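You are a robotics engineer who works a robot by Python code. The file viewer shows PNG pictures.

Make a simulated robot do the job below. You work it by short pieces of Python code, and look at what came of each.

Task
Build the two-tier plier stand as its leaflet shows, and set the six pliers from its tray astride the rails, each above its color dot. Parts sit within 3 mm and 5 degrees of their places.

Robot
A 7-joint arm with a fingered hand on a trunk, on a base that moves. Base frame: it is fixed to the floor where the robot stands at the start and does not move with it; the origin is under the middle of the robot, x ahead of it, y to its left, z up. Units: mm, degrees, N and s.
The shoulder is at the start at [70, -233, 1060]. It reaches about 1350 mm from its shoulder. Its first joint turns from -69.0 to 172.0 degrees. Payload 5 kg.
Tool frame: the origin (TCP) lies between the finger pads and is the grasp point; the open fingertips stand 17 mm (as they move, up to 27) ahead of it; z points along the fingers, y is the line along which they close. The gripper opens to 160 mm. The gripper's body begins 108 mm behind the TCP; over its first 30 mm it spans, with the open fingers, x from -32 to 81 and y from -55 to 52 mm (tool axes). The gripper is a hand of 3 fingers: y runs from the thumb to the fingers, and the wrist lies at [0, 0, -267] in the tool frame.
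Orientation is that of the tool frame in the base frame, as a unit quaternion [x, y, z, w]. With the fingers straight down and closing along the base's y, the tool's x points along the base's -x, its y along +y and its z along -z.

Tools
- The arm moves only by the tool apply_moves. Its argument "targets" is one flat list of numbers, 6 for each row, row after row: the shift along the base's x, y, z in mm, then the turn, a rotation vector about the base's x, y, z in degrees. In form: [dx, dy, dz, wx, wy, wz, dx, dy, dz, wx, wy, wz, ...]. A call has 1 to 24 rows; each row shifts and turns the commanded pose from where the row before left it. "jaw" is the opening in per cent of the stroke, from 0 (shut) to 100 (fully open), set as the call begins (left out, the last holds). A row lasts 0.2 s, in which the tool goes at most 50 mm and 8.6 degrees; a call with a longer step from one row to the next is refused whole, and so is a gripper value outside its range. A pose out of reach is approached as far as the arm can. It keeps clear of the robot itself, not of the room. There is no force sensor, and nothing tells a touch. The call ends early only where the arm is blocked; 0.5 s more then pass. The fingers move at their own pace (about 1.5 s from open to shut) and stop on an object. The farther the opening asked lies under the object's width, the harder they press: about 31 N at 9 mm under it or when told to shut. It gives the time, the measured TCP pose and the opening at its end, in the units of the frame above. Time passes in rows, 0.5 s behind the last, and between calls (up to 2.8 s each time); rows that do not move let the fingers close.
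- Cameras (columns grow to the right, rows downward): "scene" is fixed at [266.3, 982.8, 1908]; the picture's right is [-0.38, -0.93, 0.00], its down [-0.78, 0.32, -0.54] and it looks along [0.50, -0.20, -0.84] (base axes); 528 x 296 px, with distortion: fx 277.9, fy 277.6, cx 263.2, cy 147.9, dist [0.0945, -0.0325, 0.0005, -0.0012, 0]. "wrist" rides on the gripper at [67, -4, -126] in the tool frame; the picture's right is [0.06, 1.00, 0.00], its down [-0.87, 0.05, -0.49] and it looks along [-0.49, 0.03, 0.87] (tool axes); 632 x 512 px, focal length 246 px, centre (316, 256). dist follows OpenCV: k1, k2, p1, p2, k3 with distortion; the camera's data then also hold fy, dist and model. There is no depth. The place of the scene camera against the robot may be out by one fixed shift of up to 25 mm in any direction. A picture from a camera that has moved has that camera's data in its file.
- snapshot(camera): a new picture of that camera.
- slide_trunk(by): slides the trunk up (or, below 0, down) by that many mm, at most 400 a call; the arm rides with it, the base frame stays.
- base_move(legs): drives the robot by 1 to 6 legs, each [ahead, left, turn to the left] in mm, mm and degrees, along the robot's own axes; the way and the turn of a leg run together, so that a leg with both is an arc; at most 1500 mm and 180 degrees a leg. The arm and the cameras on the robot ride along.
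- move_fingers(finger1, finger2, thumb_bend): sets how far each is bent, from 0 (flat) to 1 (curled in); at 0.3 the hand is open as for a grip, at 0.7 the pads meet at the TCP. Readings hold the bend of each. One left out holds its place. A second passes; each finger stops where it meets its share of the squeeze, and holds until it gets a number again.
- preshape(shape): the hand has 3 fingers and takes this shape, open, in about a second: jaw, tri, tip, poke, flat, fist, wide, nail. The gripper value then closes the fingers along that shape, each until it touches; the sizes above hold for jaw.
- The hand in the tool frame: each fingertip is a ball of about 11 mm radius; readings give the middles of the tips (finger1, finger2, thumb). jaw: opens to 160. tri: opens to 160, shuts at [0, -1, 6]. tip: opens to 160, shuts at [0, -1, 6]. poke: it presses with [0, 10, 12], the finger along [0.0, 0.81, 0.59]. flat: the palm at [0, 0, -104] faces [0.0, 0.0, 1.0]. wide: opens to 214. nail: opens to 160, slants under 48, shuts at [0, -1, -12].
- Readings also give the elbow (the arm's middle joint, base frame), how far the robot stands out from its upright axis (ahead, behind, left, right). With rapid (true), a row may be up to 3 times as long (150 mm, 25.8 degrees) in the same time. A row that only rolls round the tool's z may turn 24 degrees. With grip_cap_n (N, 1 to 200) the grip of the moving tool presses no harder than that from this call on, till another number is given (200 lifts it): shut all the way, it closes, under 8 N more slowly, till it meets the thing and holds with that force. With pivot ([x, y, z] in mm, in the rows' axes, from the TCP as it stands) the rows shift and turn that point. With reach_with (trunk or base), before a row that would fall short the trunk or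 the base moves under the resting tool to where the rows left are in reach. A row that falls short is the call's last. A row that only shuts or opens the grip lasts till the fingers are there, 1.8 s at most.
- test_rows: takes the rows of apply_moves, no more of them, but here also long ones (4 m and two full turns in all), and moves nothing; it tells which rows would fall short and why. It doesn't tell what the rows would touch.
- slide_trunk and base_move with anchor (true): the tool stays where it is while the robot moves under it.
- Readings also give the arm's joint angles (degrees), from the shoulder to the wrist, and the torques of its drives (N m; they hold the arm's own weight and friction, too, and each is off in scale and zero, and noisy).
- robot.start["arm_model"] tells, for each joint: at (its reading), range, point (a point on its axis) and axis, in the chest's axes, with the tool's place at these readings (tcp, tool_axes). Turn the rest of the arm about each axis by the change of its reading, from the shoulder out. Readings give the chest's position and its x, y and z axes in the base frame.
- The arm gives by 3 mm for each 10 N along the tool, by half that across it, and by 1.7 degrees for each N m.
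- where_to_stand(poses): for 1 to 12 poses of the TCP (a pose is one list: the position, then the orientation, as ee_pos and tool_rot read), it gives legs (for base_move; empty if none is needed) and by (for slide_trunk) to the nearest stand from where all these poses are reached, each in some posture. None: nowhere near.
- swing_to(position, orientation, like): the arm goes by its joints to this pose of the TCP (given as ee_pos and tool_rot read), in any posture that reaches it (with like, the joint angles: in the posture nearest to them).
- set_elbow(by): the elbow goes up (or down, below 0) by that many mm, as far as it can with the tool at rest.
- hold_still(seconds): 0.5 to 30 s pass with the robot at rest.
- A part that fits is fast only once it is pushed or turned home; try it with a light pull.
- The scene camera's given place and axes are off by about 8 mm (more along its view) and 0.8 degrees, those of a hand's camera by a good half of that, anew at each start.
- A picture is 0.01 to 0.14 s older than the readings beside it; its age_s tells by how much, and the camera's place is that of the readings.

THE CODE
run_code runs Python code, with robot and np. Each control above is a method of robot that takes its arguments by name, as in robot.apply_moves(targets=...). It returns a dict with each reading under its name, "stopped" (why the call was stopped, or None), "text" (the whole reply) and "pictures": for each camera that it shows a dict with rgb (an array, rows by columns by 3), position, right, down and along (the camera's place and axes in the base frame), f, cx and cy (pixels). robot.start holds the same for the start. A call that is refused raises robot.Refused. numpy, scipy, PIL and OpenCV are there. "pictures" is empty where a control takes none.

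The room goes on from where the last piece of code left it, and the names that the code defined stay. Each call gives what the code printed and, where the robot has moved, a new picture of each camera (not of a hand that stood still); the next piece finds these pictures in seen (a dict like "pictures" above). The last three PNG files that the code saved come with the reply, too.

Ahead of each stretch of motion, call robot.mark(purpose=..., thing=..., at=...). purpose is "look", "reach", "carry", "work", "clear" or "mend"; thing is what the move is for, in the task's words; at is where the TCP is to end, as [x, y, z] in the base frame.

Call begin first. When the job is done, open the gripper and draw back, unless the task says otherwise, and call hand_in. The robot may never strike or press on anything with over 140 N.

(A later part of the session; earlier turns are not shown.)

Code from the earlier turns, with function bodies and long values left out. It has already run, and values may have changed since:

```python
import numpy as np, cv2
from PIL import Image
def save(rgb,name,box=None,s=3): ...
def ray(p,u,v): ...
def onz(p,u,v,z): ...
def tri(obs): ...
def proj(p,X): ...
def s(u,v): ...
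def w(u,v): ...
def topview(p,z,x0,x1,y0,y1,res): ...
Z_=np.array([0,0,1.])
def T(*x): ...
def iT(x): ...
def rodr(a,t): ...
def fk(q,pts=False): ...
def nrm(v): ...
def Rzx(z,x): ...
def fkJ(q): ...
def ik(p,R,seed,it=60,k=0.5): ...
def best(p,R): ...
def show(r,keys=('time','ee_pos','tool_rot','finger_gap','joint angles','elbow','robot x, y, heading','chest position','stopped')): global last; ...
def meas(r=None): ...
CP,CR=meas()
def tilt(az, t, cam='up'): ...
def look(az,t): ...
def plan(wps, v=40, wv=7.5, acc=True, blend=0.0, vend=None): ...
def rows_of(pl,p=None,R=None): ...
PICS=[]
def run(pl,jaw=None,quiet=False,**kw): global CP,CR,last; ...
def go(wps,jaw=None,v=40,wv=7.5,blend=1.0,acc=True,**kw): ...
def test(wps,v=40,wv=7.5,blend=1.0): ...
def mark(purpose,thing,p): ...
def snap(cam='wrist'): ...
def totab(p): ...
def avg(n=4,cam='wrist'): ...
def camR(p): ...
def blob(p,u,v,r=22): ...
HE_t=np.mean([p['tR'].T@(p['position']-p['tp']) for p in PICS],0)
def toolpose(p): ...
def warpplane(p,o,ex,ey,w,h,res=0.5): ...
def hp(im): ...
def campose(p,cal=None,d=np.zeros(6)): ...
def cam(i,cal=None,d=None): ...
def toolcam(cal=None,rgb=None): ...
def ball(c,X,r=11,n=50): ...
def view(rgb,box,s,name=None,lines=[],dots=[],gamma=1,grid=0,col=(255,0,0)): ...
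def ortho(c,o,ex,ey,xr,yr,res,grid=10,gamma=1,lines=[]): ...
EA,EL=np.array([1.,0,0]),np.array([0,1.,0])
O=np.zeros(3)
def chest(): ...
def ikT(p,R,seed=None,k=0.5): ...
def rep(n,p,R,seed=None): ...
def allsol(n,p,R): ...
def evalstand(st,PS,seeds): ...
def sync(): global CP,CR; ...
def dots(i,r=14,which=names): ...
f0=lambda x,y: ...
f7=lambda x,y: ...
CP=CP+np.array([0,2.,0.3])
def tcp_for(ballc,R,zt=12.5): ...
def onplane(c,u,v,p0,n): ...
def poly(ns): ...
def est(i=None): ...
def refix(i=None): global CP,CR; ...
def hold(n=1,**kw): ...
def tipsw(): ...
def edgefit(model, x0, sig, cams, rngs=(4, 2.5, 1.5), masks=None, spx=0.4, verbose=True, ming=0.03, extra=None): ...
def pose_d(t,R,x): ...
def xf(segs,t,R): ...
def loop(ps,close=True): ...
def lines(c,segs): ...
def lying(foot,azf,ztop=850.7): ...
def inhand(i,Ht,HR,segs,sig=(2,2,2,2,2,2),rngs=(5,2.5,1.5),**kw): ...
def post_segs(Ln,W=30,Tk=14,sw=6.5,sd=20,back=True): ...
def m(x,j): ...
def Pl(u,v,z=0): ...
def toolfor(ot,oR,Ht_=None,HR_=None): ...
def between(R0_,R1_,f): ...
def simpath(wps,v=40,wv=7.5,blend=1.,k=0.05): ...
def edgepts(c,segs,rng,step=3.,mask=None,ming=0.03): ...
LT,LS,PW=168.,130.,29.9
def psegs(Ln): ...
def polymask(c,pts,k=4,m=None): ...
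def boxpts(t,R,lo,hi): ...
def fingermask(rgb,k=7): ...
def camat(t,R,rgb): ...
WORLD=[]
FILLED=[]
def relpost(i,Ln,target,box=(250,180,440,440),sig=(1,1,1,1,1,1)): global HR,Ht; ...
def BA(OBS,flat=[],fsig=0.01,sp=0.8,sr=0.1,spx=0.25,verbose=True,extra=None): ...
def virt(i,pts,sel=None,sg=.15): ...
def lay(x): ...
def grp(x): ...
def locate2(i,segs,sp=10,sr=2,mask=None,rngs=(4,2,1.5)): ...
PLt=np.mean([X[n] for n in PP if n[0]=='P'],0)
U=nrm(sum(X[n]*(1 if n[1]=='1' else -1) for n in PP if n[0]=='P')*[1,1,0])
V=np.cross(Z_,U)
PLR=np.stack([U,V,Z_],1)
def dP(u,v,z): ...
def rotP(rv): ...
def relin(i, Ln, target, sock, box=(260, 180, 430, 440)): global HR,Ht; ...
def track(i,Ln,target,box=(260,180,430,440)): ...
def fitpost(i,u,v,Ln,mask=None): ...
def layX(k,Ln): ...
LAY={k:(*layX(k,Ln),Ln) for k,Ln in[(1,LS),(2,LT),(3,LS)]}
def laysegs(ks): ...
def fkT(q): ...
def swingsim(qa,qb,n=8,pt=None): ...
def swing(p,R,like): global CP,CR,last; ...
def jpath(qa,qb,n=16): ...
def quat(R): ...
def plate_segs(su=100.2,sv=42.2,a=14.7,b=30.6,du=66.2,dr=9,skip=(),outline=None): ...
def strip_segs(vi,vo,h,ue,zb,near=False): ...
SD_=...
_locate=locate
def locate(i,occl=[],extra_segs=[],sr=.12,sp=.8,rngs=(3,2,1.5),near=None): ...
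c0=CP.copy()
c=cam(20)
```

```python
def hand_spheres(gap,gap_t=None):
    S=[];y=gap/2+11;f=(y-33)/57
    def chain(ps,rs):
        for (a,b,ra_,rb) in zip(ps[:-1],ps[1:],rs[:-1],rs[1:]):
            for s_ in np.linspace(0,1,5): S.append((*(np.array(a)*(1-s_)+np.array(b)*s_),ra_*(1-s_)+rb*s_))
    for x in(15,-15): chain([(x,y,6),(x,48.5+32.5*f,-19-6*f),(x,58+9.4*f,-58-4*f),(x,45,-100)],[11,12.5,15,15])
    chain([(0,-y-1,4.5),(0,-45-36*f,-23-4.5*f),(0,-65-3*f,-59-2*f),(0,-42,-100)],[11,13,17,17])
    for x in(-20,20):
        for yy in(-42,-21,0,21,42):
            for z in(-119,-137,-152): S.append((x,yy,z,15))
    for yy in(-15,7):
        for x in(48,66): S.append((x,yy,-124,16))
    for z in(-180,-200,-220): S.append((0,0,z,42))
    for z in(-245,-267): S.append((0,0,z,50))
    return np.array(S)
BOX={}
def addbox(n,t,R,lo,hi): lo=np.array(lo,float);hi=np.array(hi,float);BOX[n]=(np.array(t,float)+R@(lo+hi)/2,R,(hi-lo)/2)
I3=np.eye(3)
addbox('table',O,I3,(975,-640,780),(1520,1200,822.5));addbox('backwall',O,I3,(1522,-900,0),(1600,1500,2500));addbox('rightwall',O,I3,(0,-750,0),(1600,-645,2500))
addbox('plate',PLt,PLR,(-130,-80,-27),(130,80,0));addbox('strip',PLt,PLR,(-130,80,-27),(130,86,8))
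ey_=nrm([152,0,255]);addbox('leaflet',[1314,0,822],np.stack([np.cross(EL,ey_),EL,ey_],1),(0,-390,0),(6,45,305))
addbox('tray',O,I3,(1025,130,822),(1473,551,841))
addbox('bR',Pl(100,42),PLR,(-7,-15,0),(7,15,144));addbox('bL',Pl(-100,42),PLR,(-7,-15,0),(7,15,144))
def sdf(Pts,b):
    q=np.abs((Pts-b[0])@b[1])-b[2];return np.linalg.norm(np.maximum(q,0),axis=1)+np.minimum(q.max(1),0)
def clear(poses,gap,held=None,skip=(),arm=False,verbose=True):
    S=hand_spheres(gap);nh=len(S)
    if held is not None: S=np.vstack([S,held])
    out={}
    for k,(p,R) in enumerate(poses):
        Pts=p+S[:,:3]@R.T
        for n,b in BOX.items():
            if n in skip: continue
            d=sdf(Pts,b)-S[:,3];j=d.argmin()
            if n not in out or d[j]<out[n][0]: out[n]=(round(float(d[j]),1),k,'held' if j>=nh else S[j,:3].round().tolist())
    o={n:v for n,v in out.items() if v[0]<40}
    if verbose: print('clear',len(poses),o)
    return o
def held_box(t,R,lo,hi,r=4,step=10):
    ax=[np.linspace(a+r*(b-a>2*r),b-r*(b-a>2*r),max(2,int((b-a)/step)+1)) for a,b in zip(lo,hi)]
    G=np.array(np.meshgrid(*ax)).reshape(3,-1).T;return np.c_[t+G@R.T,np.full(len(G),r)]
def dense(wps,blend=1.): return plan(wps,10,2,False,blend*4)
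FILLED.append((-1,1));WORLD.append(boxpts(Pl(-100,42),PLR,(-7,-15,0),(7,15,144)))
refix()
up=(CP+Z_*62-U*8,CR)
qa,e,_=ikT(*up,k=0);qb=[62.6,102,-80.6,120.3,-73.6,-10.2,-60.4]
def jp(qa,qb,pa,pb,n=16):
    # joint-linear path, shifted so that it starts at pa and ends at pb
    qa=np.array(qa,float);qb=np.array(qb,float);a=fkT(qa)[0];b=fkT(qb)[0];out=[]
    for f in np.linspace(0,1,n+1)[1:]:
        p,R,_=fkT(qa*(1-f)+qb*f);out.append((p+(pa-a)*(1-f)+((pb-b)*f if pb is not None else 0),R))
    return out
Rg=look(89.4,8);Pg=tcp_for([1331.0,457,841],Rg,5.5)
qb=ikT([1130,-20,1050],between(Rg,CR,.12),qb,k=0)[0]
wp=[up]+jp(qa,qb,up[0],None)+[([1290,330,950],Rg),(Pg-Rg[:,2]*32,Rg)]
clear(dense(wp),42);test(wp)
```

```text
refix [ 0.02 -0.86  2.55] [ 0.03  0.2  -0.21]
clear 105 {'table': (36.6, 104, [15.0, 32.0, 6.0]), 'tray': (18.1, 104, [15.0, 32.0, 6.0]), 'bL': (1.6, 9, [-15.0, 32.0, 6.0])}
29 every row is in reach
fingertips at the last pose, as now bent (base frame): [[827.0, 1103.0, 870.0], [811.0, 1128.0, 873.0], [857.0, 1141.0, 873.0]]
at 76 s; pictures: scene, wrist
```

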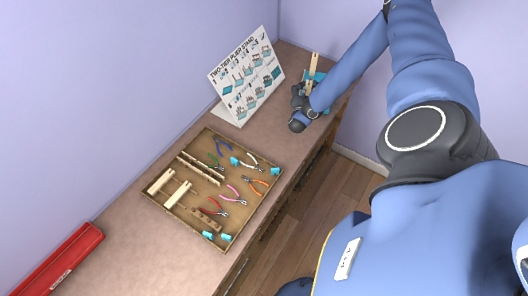

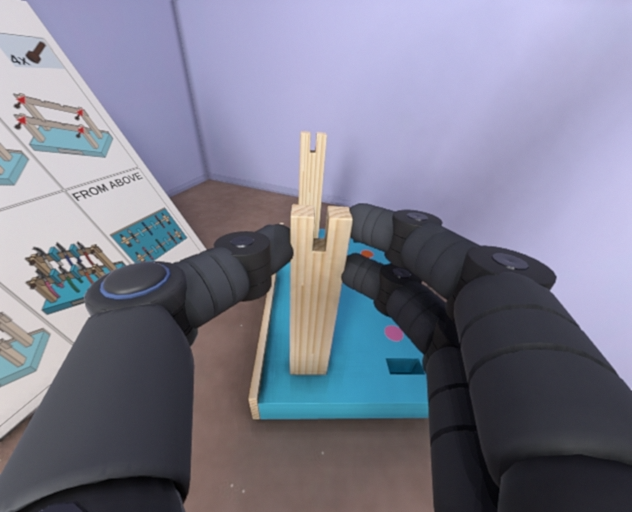

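```python
up=(CP+Z_*70-U*16,CR);qa,e,_=ikT(*up,k=0);print(qa)
wp=[up]+jp(qa,qb,up[0],None)+[([1290,330,950],Rg),(Pg-Rg[:,2]*32,Rg)]
o=clear(dense(wp,.6),44);test(wp,blend=.6)
assert o['bL'][0]>4
mark('clear','the second tall post',up[0])
hold(3,jaw=28)
pl=plan(wp,42,7,True,.6)
run(pl[:4]);mark('reach','the first short post',Pg);run(pl[4:],jaw=25)
p=avg(3);i=len(PICS)-1
locate2(i,laysegs([1,3]),1.,.12)
view(p['rgb'],(160,80,480,400),4,'a.png',lines=lines(cam(i),laysegs([1,3])),gamma=.8)
```

```text
[  46.27   89.17 -104.34  113.94    0.38 -107.01 -123.22]
clear 108 {'table': (36.6, 107, [15.0, 33.0, 6.0]), 'tray': (18.1, 107, [15.0, 33.0, 6.0]), 'bL': (6.0, 1, [-15.0, 33.0, 6.0])}
30 every row is in reach
fingertips at the last pose, as now bent (base frame): [[827.0, 1103.0, 870.0], [810.0, 1128.0, 873.0], [857.0, 1141.0, 873.0]]
t 77.3 pos [1128.62 -241.25  972.1 ] err [-0.68  0.95 -1.06] rot err [ 0.2   0.05 -0.18] gap 44.4 q [42.4, 83.8, -105.6, 106.3, 3.8, -104.5, -121.1] stopped None
t 78.8 pos [1173.13 -207.2  1026.7 ] err [ 0.2  -1.25 -1.22] rot err [ 0.43  0.01 -0.13] gap 44.4 q [46.5, 90.6, -100.0, 115.0, -7.2, -95.2, -116.0] stopped None
t 84.6 pos [1319.7   416.48  901.1 ] err [ 2.43  5.37 -1.04] rot err [ 0.1   0.16 -0.2 ] gap 40.2 q [66.0, 51.6, -87.8, 99.8, -68.6, -13.3, -32.1] stopped None
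t 85.5 pos [1330.93  452.83  878.1 ] err [-0.02  1.05 -0.04] rot err [ 0.26  0.13 -0.36] gap 40.2 q [65.1, 47.2, -88.0, 95.6, -67.7, -14.3, -32.2] stopped None
pic 27
fit [ 0.23 -1.23 -1.93  0.37 -0.11  0.43] sd [0.05 0.07 0.1  0.06 0.06 0.03] n 287 med 0.24
at 86 s; pictures: scene, wrist, a.png
```

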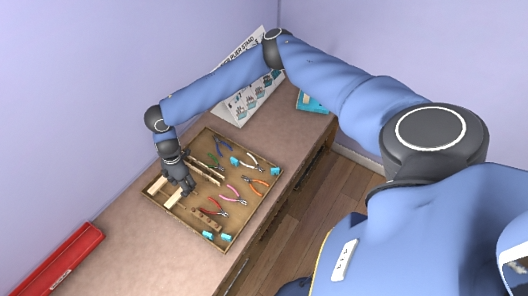

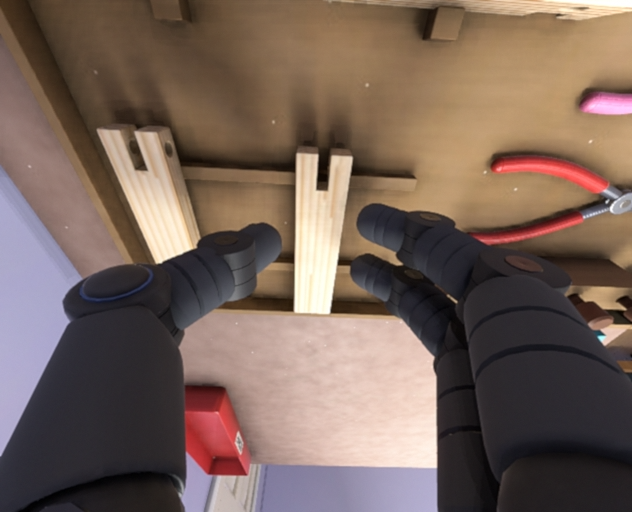

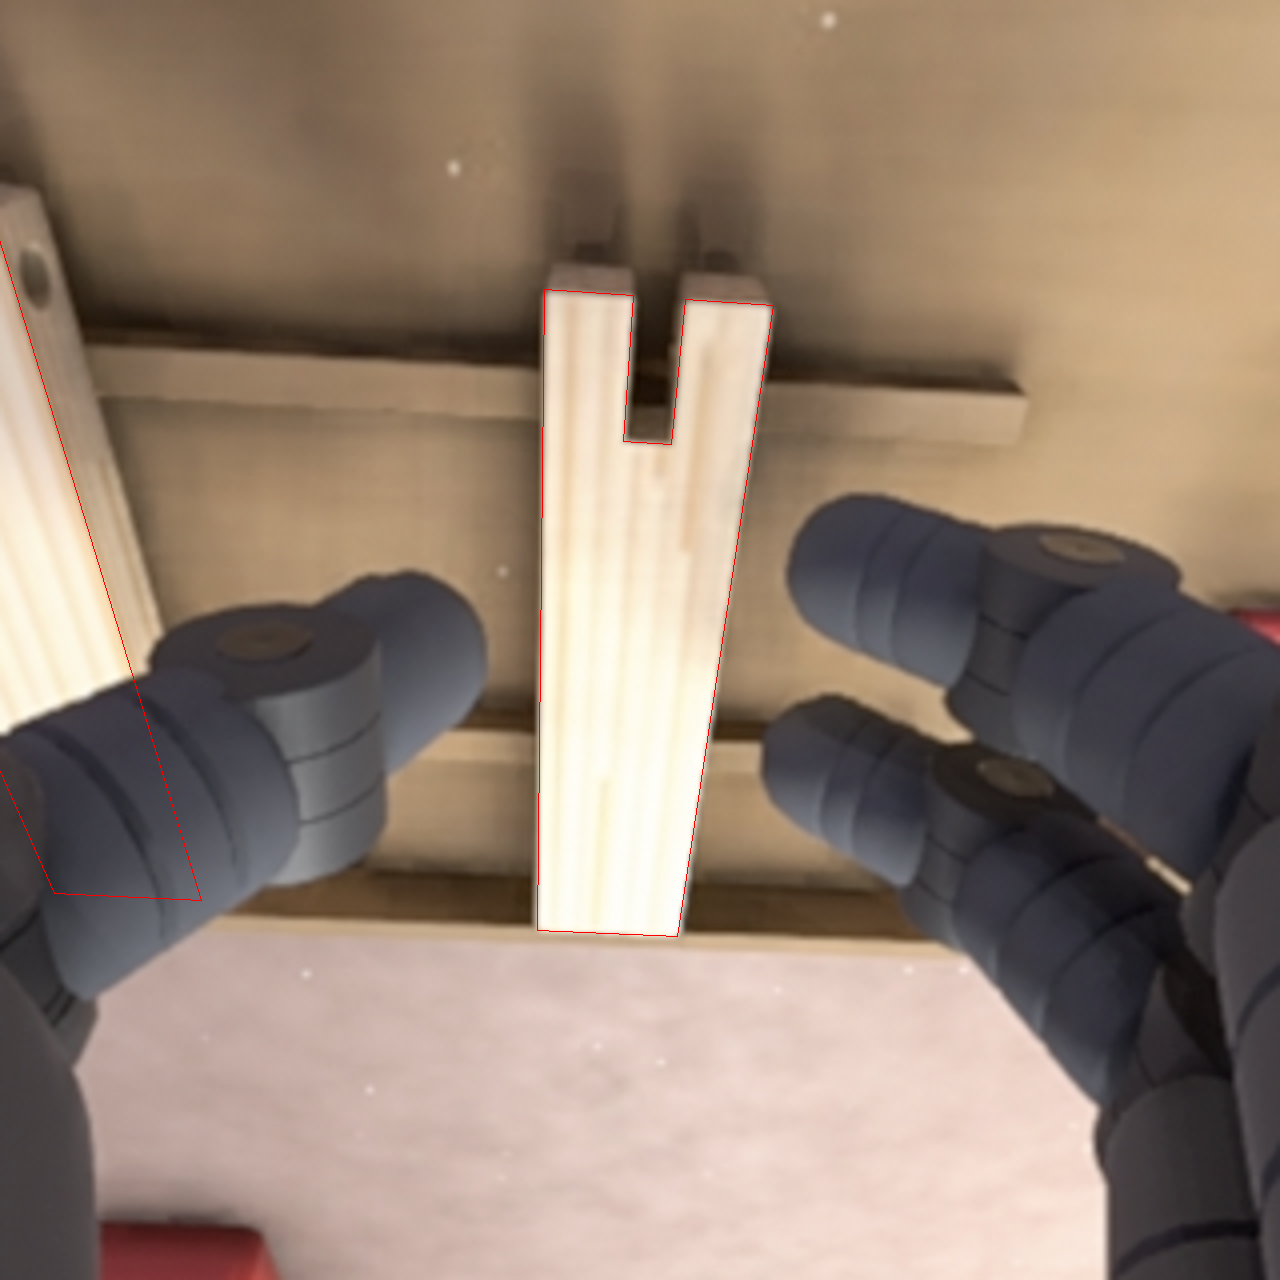

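```python
locate2(i,laysegs([3]),.6,.1)
def refitlay(i,k):
    t,R,Ln=LAY[k];c=cam(i)
    x=edgefit(lambda x,j:xf(post_segs(Ln,PW,14,6.9,20,False),*pose_d(t,R,np.r_[x[:4],0,0])),np.zeros(4),[.5,3,3,2],[c],masks=[fingermask(c['rgb'])])
    LAY[k]=(*pose_d(t,R,np.r_[x,0,0]),Ln);t,R,_=LAY[k];print('foot',t,'top',t+R[:,2]*Ln,'az',np.degrees(np.arctan2(-R[1,2],-R[0,2])))
refitlay(i,1)
c=cam(i);print([onz(c,160+x/4-.5,80+y/4-.5,833.4) for x,y in[(900,390),(900,437),(500,730),(500,760)]])
def grasp_lay(k,d,z=841,t=8,dy=0):
    ft,R,Ln=LAY[k];az=np.degrees(np.arctan2(-R[1,2],-R[0,2]));Rg=look(az,t)
    b=ft+R[:,2]*(Ln-d);b[2]=z;return tcp_for(b,Rg,5.5)+Rg[:,1]*dy,Rg
refix(i);Pg,Rg=grasp_lay(1,47,840.7,dy=.8);print(Pg)
go([(Pg,Rg)],v=14);print(tipsw())
```

```text
fit [-0.39 -0.42 -0.66 -0.03  0.04  0.01] sd [0.15 0.15 0.33 0.08 0.09 0.07] n 132 med 0.05
fit [ 0.11 -0.14 -1.38  0.42] sd [0.14 0.07 0.08 0.04] n 152 med 0.12
foot [1332.47  541.98  840.29] top [1330.07  412.01  840.29] az 88.94229424570273
[array([1291.63,  427.45,  833.4 ]), array([1290.  ,  434.95,  833.4 ]), array([1355.5 ,  498.34,  833.4 ]), array([1355.76,  506.19,  833.4 ])]
refix [ 0.5   0.68 -0.57] [ 0.23  0.08 -0.38]
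[1330.12  458.25  846.15]
t 86.8 pos [1330.37  459.41  847.3 ] err [0.24 1.17 1.15] rot err [-0.36  0.06  0.15] gap 40.5 q [63.3, 45.7, -88.7, 93.5, -65.9, -15.5, -33.4] stopped None
[[1299.75  446.28  839.05]
 [1299.82  475.66  843.39]
 [1360.57  459.93  842.06]]
at 87 s; pictures: scene, wrist
```

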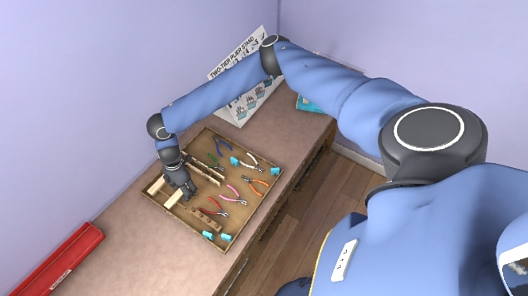

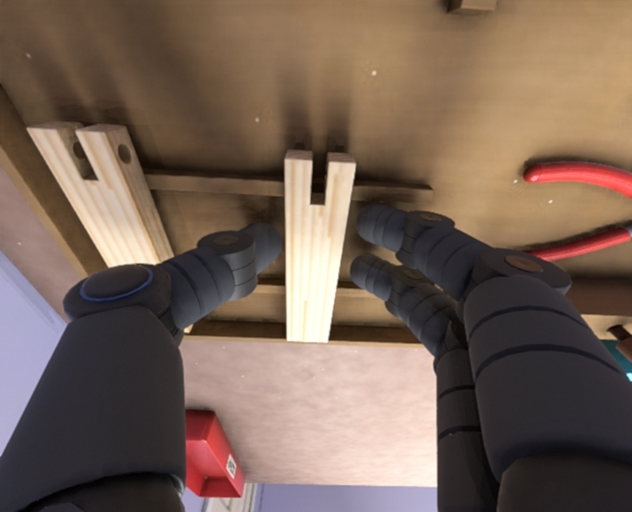

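```python
run([(CP+[.6,0,-.7],CR)]*2,jaw=10);print(last['fingertips'])
tt,RT=meas();Ht,HR=RT.T@(LAY[1][0]-tt),RT.T@LAY[1][1]
mark('carry','the first short post',Pl(100,-42,60))
go([(CP+[0,-3,55],CR)],v=25)
p=avg(3);i=len(PICS)-1
Ht,HR=inhand(i,Ht,HR,psegs(LS),rngs=(6,3,1.5));Ht,HR=inhand(i,Ht,HR,psegs(LS),sig=(1,1,1,1,1,1))
view(p['rgb'],(240,130,400,360),5,'a.png',lines=lines(toolcam(),xf(psegs(LS),Ht,HR)))
Pp,Rp=toolfor(Pl(100,-42,14),PLR);print(Pp)
hb=held_box(Ht,HR,(-7,-15,0),(7,15,LS))
wp=[([1240,300,975],between(CR,Rp,.03)),([1000,-150,1010],between(CR,Rp,.22)),([1040,-370,985],between(CR,Rp,.6)),(Pp+Z_*12-V*12,between(CR,Rp,.97)),(Pp,Rp)]
clear(dense(wp),28,hb);test(wp+[(Pp-Z_*38,Rp)]);print(simpath(wp)[::3].round())
clear([(Pp-Z_*38,Rp)],44)
```

```text
t 87.9 pos [1329.69  458.78  846.3 ] err [-1.03  0.54  0.85] rot err [-0.36  0.33  0.01] gap 26.6 q [63.4, 45.6, -88.7, 93.2, -66.0, -15.3, -33.5] stopped None
[[14.6, 23.3, 6.2], [-14.6, 23.8, 5.5], [-0.2, -21.8, 3.0]]
t 89.8 pos [1330.76  452.94  900.6 ] err [ 0.04 -2.3   0.15] rot err [-0.31 -0.04  0.14] gap 26.7 q [66.4, 47.6, -87.6, 97.6, -69.7, -14.2, -30.3] stopped None
pic 28
fit [-0.42  0.45 -0.57  1.79  0.16  1.8 ] sd [0.1  0.07 0.07 0.03 0.09 0.37] n 181 med 0.18
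 in hand [-82.32  -1.74  16.67] [-133.23    0.63 -116.9 ]
fit [-0.    0.01  0.    0.   -0.    0.07] sd [0.1  0.07 0.07 0.03 0.09 0.35] n 181 med 0.18
 in hand [-82.31  -1.74  16.66] [-133.2     0.71 -116.86]
[1116.91 -458.26  947.28]
clear 111 {'plate': (14.0, 110, 'held'), 'bR': (20.3, 110, [0.0, -40.0, -22.0]), 'bL': (17.5, 110, [0.0, 0.0, -200.0])}
31 every row is in reach
fingertips at the last pose, as now bent (base frame): [[1170.0, 233.0, 923.0], [1167.0, 235.0, 893.0], [1195.0, 271.0, 907.0]]
[[  67.   49.  -88.   99.  -70.  -14.  -30.    0.]
 [  69.   59.  -89.  109.  -71.  -13.  -29.    0.]
 [  71.   70.  -91.  118.  -72.  -13.  -32.    0.]
 [  70.   81.  -93.  123.  -72.  -16.  -38.    0.]
 [  68.   92.  -94.  125.  -70.  -18.  -48.    0.]
 [  66.  103.  -95.  124.  -65.  -20.  -60.    0.]
 [  63.  111.  -97.  121.  -59.  -23.  -72.    0.]
 [  59.  109. -100.  114.  -52.  -39.  -80.    0.]
 [  54.  103. -105.  105.  -37.  -56.  -90.    0.]
 [  43.   93. -106.   93.  -15.  -75. -103.    0.]]
clear 1 {'plate': (34.2, 0, [-15.0, 33.0, 6.0]), 'bR': (15.8, 0, [0.0, -42.0, -16.0]), 'bL': (17.5, 0, [0.0, 0.0, -200.0])}
at 90 s; pictures: scene, wrist, a.png
```

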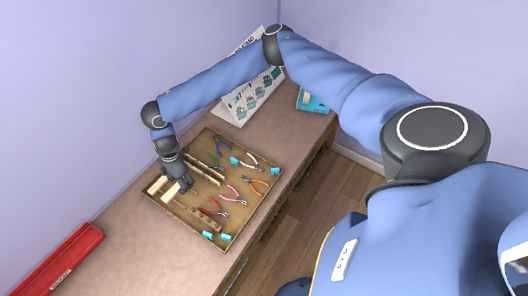

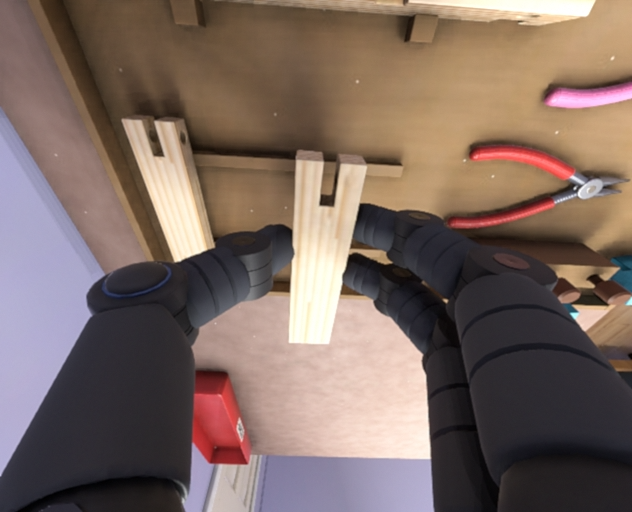

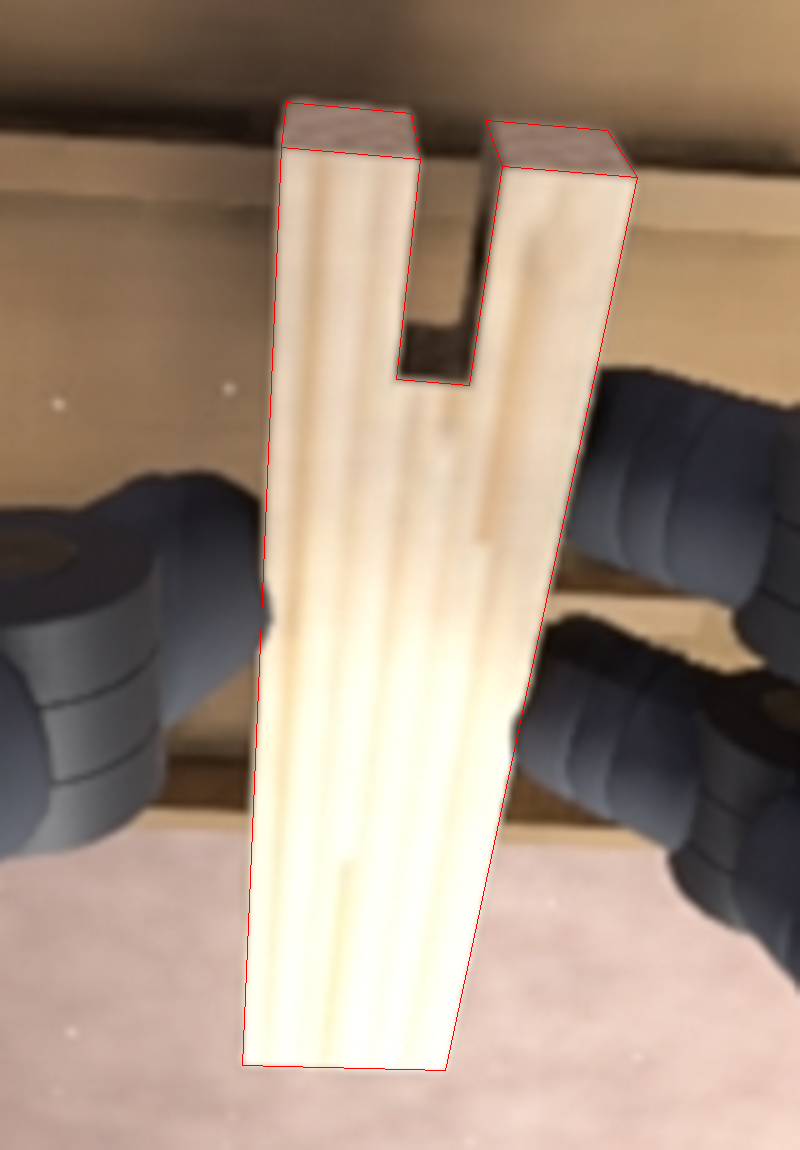

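```python
go(wp,v=42,wv=7)
p=avg(3);ot,oR=relpost(len(PICS)-1,LS,Pl(100,-42),box=(170,130,450,420))
```

```text
t 95.8 pos [1058.  -388.   978.3] err [ 3.25  2.75 -0.92] rot err [-0.16  0.2   0.03] gap 26.7 q [59.1, 101.6, -110.4, 103.9, -36.4, -59.3, -91.0] stopped None
t 97.9 pos [1115.32 -457.06  946.8 ] err [-1.59  1.19 -0.48] rot err [-0.03  0.18 -0.19] gap 26.4 q [44.7, 87.1, -113.4, 87.1, -0.2, -81.6, -113.2] stopped None
pic 29
fit [ 0.24  0.32 -0.09 -0.05  0.51 -0.16] sd [0.1  0.07 0.07 0.03 0.09 0.38] n 168 med 0.15
 in hand [-82.36  -2.07  16.9 ] [-132.79    0.6  -117.54]
fit [ 1.02  0.12 -0.04  0.01 -0.03  0.01] sd [0.31 0.43 0.58 0.12 0.11 0.12] n 19 med 0.09
foot rel. target [-1.1   0.19 13.45] rot [-0.24  0.6  -0.27]
at 98 s; pictures: scene, wrist, a.png
```

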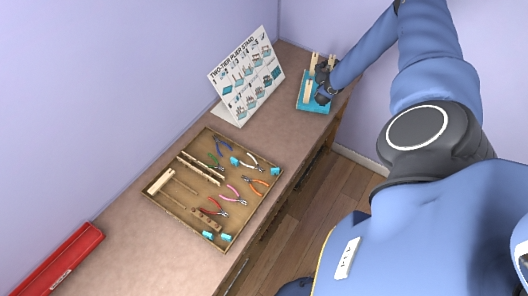

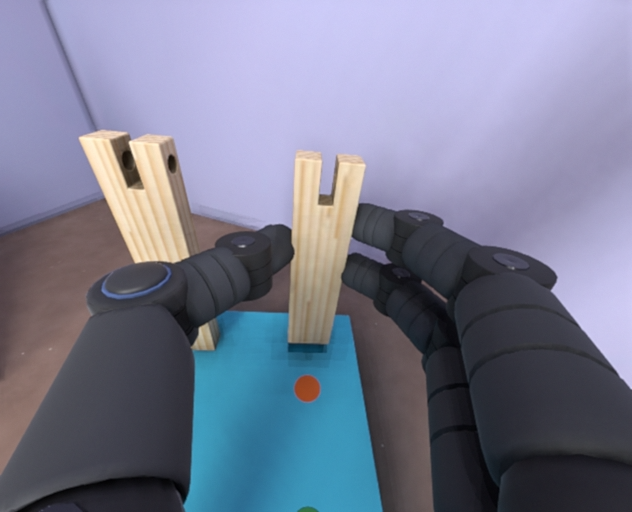

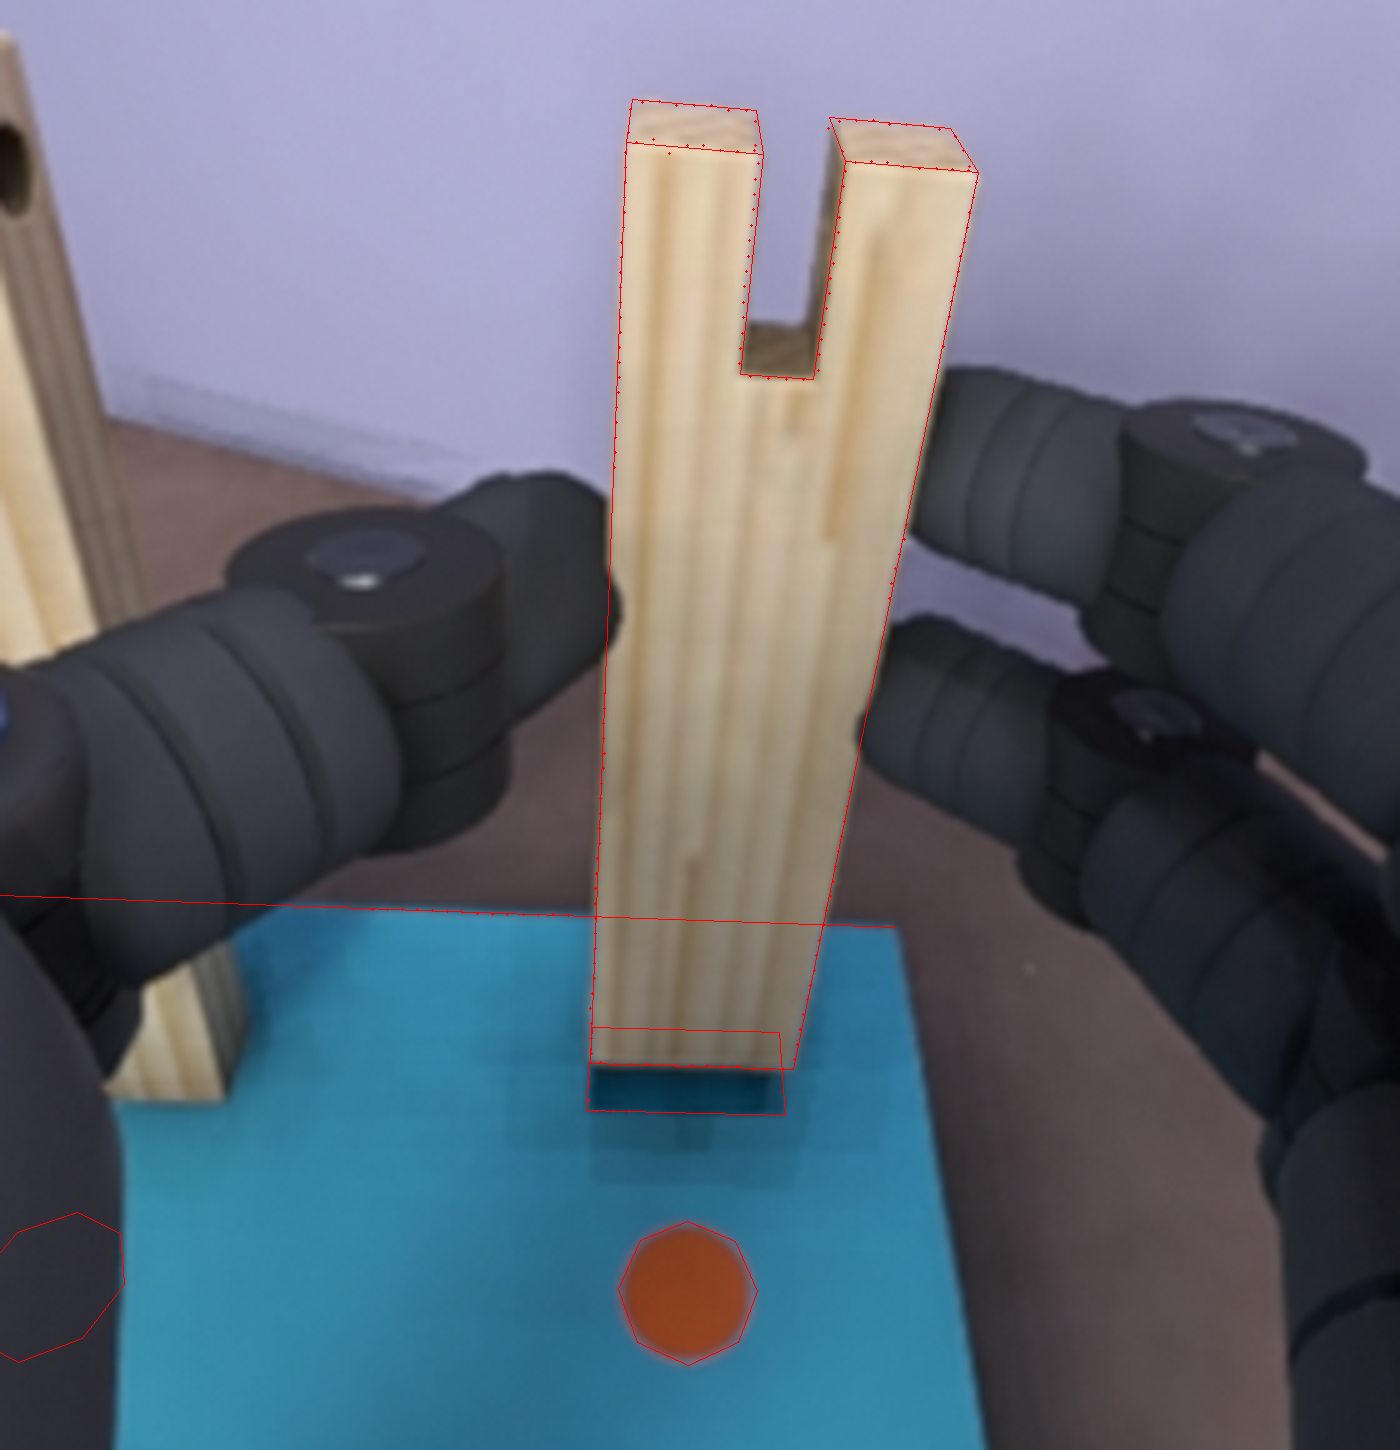

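```python
_pm=polymask
def polymask(c,pts,k=4,m=None):
    pts=np.array(pts);d=(pts-c['position'])@c['along']
    if d.min()<25:
        dense_=np.array([a+(b-a)*s_ for a in pts for b in pts for s_ in np.linspace(0,1,9)]);d=(dense_-c['position'])@c['along'];pts=dense_[d>25]
        if len(pts)<3: return np.ones(c['rgb'].shape[:2],bool) if m is None else m
    return _pm(c,pts,k,m)
def locate(i,occl=[],extra_segs=[],sr=.12,sp=.8,rngs=(3,2,1.5),near=None):
    t,R=toolpose(PICS[i]);u,v,z=(t+R@HE_t-PLt)@PLR
    ex=[((u0,-80,0),(u0+26,-80,0)) for u0 in range(-130,130,26)] if v>-75 else []
    return _locate(i,occl,extra_segs+xf(ex+strip_segs(*SD_,near=(u<-165) if near is None else near),PLt,PLR),sr,sp,rngs)
ot,oR=relpost(29,LS,Pl(100,-42),sig=(.3,.3,.3,.2,.2,.3))
refix()
Pp,Rp=toolfor(Pl(100,-42,2.5),PLR)
go([(Pp,Rp)],v=6)
p=avg(4);ot,oR=relpost(len(PICS)-1,LS,Pl(100,-42),box=(230,290,400,420),sig=(.2,.2,.2,.1,.1,.2))
```

```text
fit [ 0.   -0.   -0.    0.    0.01 -0.02] sd [0.1  0.06 0.06 0.03 0.08 0.24] n 168 med 0.15
 in hand [-82.37  -2.07  16.91] [-132.8     0.57 -117.56]
fit [ 0.94  0.01 -0.07  0.02 -0.03  0.08] sd [0.18 0.19 0.23 0.11 0.1  0.08] n 76 med 0.12
foot rel. target [-1.02  0.1  13.41] rot [-0.23  0.61 -0.22]
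refix [-0.33  1.08 -0.48] [ 0.03  0.2  -0.04]
t 99.4 pos [1116.1  -458.21  934.8 ] err [-0.08 -0.76 -1.02] rot err [-0.17  0.13 -0.01] gap 26.4 q [44.3, 85.5, -114.8, 85.3, 1.3, -81.9, -112.8] stopped None
pic 30
fit [-0.18  0.12  0.04  0.03  0.07 -0.02] sd [0.09 0.06 0.05 0.03 0.06 0.18] n 168 med 0.15
 in hand [-82.35  -2.18  16.72] [-132.72    0.52 -117.64]
fit [ 0.48 -0.8   0.76  0.03 -0.01  0.21] sd [0.17 0.2  0.24 0.1  0.1  0.06] n 105 med 0.08
foot rel. target [ 1.33 -0.42  2.35] rot [-0.09 -0.01  0.29]
at 99 s; pictures: scene, wrist, a.png
```

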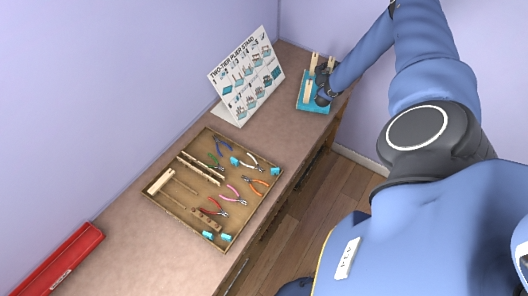

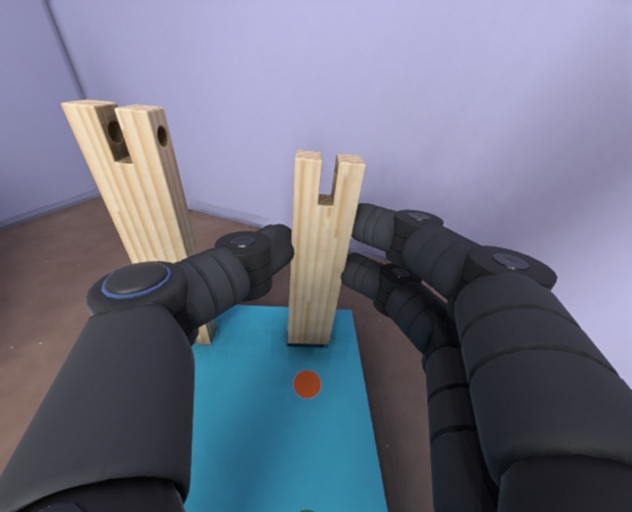

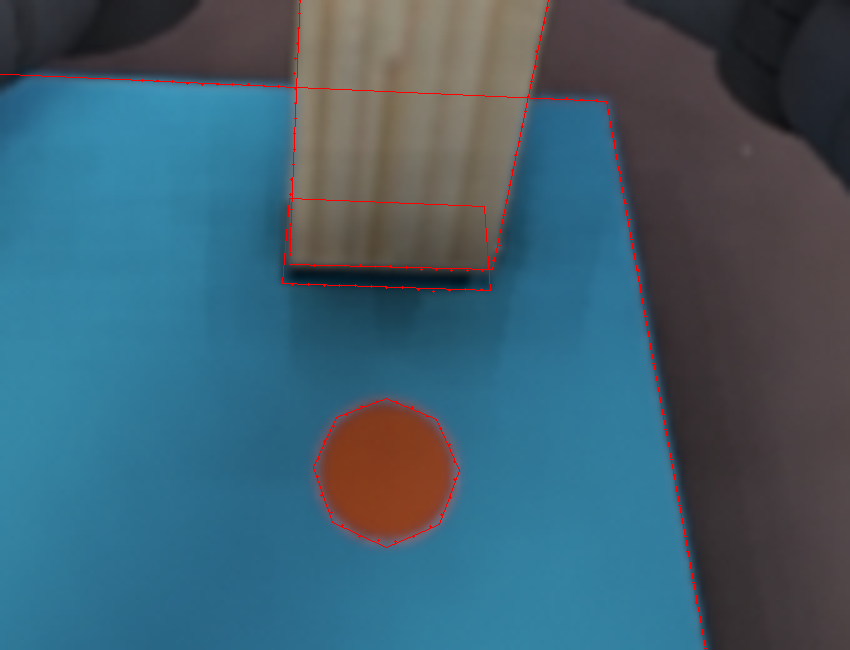

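```python
c0=CP.copy()
run([(c0+dP(-1.3,.42,-.7),CR),(c0+dP(-1.3,.42,-1.4),CR)])
p=avg(4);ot,oR=relpost(len(PICS)-1,LS,Pl(100,-42),box=(230,290,400,420),sig=(.1,.1,.1,.05,.05,.1))
e=(ot-Pl(100,-42))@PLR
if abs(e[0])<.9 and abs(e[1])<.9:
    c0=CP.copy();run([(c0+dP(-e[0],-e[1],z),CR) for z in(-.3,-e[2],-e[2]-1.5,-e[2]-3)])
    p=avg(3);ot,oR=track(len(PICS)-1,LS,Pl(100,-42),box=(260,140,430,400))
```

```text
t 100.0 pos [1114.21 -458.49  935.9 ] err [-1.93 -2.4   1.48] rot err [-0.17  0.13 -0.01] gap 26.4 q [44.3, 85.5, -114.9, 85.4, 1.3, -82.0, -112.7] stopped None
pic 31
fit [-0.02  0.01  0.    0.01  0.01 -0.  ] sd [0.07 0.05 0.04 0.03 0.04 0.1 ] n 166 med 0.14
 in hand [-82.35  -2.19  16.7 ] [-132.7     0.51 -117.66]
fit [ 1.38 -0.03 -0.14  0.08 -0.05  0.21] sd [0.17 0.17 0.18 0.1  0.1  0.07] n 101 med 0.12
foot rel. target [ 0.44 -0.54  2.34] rot [-0.07 -0.04  0.26]
t 101.3 pos [1115.32 -456.7   931.7 ] err [-1.18 -1.21  2.62] rot err [-0.31  0.03 -0.01] gap 26.4 q [45.1, 84.7, -115.9, 84.6, -1.3, -82.0, -109.9] stopped None
pic 32
fit [ 1.3  -0.45  0.22  0.09 -0.05  0.28] sd [0.17 0.15 0.17 0.1  0.1  0.06] n 99 med 0.11
foot rel. target [ 0.16  0.29 -1.47] rot [-0.03 -0.06  0.32] top slip y,z [-0.07  0.02] torq [10.31, 39.54, 6.48, -2.65, 1.18, -1.87, 0.23]
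at 101 s; pictures: scene, wrist, a.png
```

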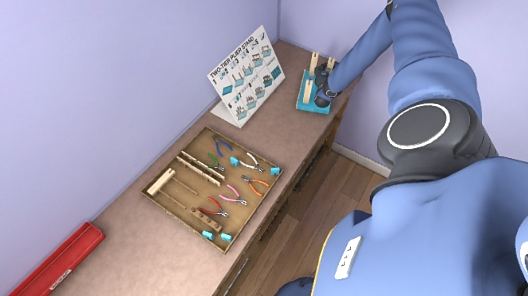

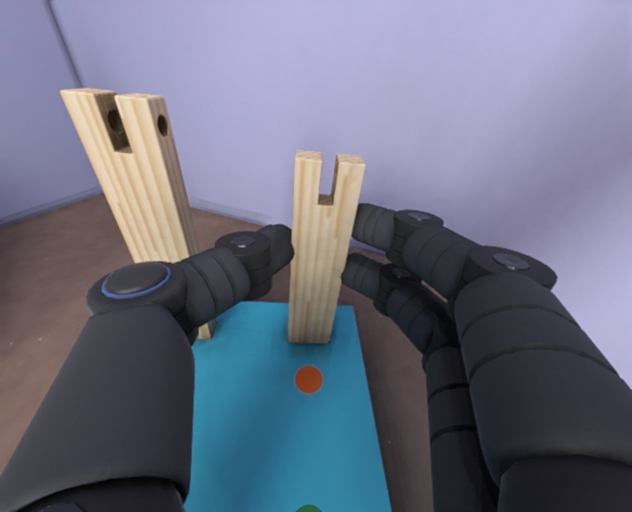

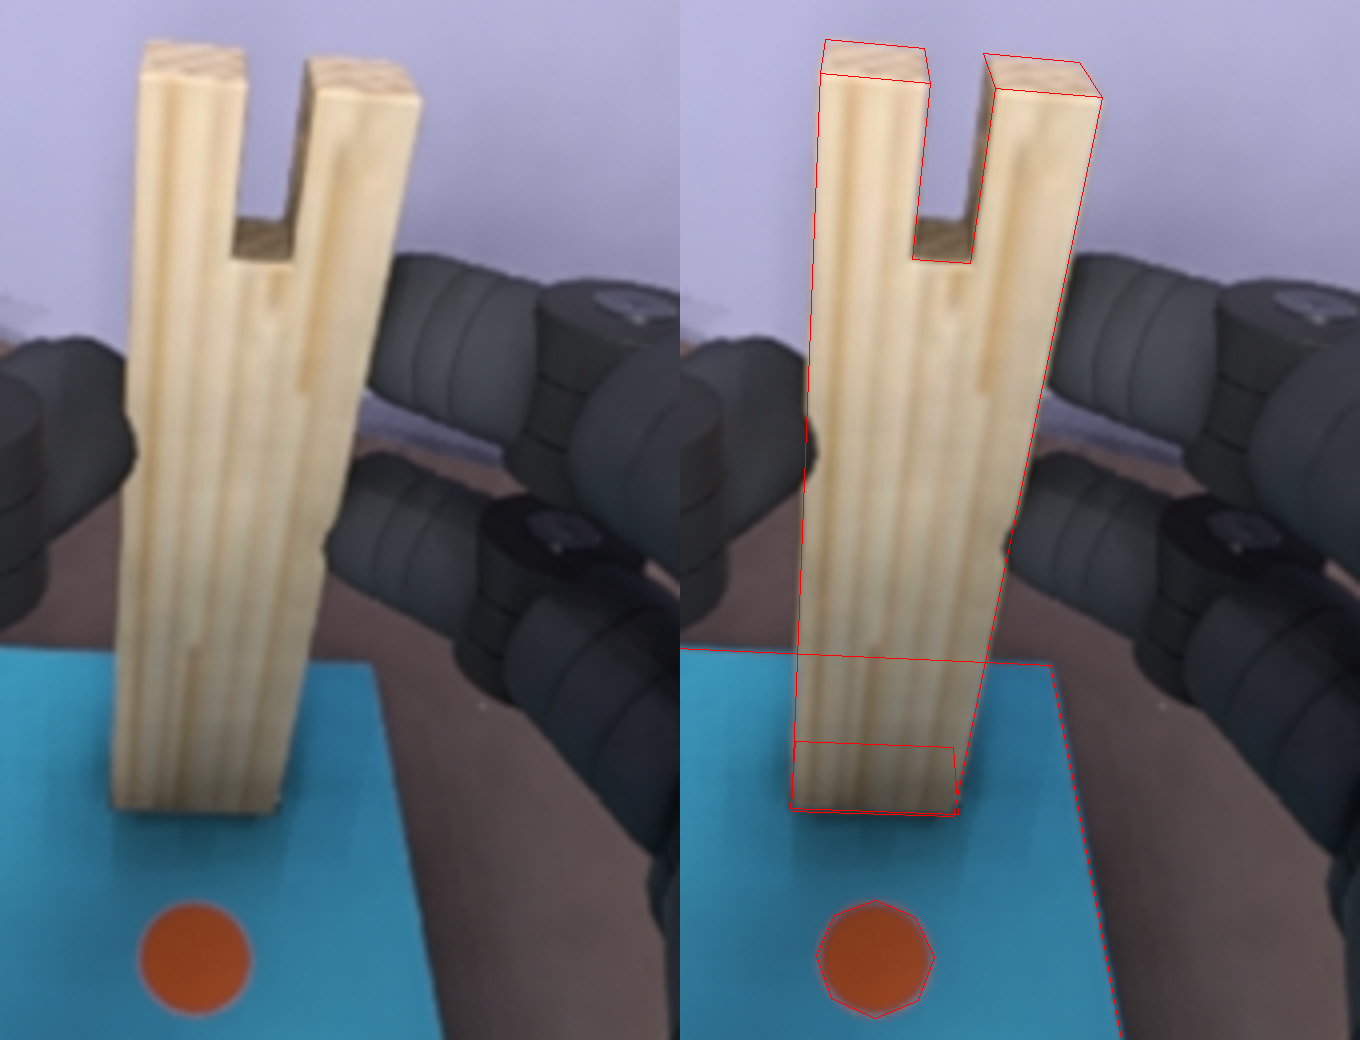

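```python
go([(CP+dP(0,-.2,-24.5),CR)],v=6)
p=avg(3);ot,oR=track(len(PICS)-1,LS,Pl(100,-42),box=(260,140,430,400))
view(PICS[30]['rgb'],(50,85,200,200),8,'b.png',grid=10,gamma=.7)
```

```text
t 102.6 pos [1115.05 -457.98  909.  ] err [-1.26 -2.41  4.42] rot err [-0.58 -0.    0.33] gap 26.5 q [41.0, 82.1, -112.9, 81.5, -5.1, -81.7, -105.1] stopped None
pic 33
fit [ 0.71  0.04  0.04  0.04 -0.02  0.12] sd [0.14 0.12 0.16 0.11 0.1  0.06] n 91 med 0.12
foot rel. target [  0.03  -0.35 -24.4 ] rot [-0.12 -0.48  0.39] top slip y,z [-0.09  0.38] torq [7.16, 33.82, 2.27, 1.24, 0.48, 1.04, 0.09]
at 103 s; pictures: scene, wrist, a.png, b.png
```

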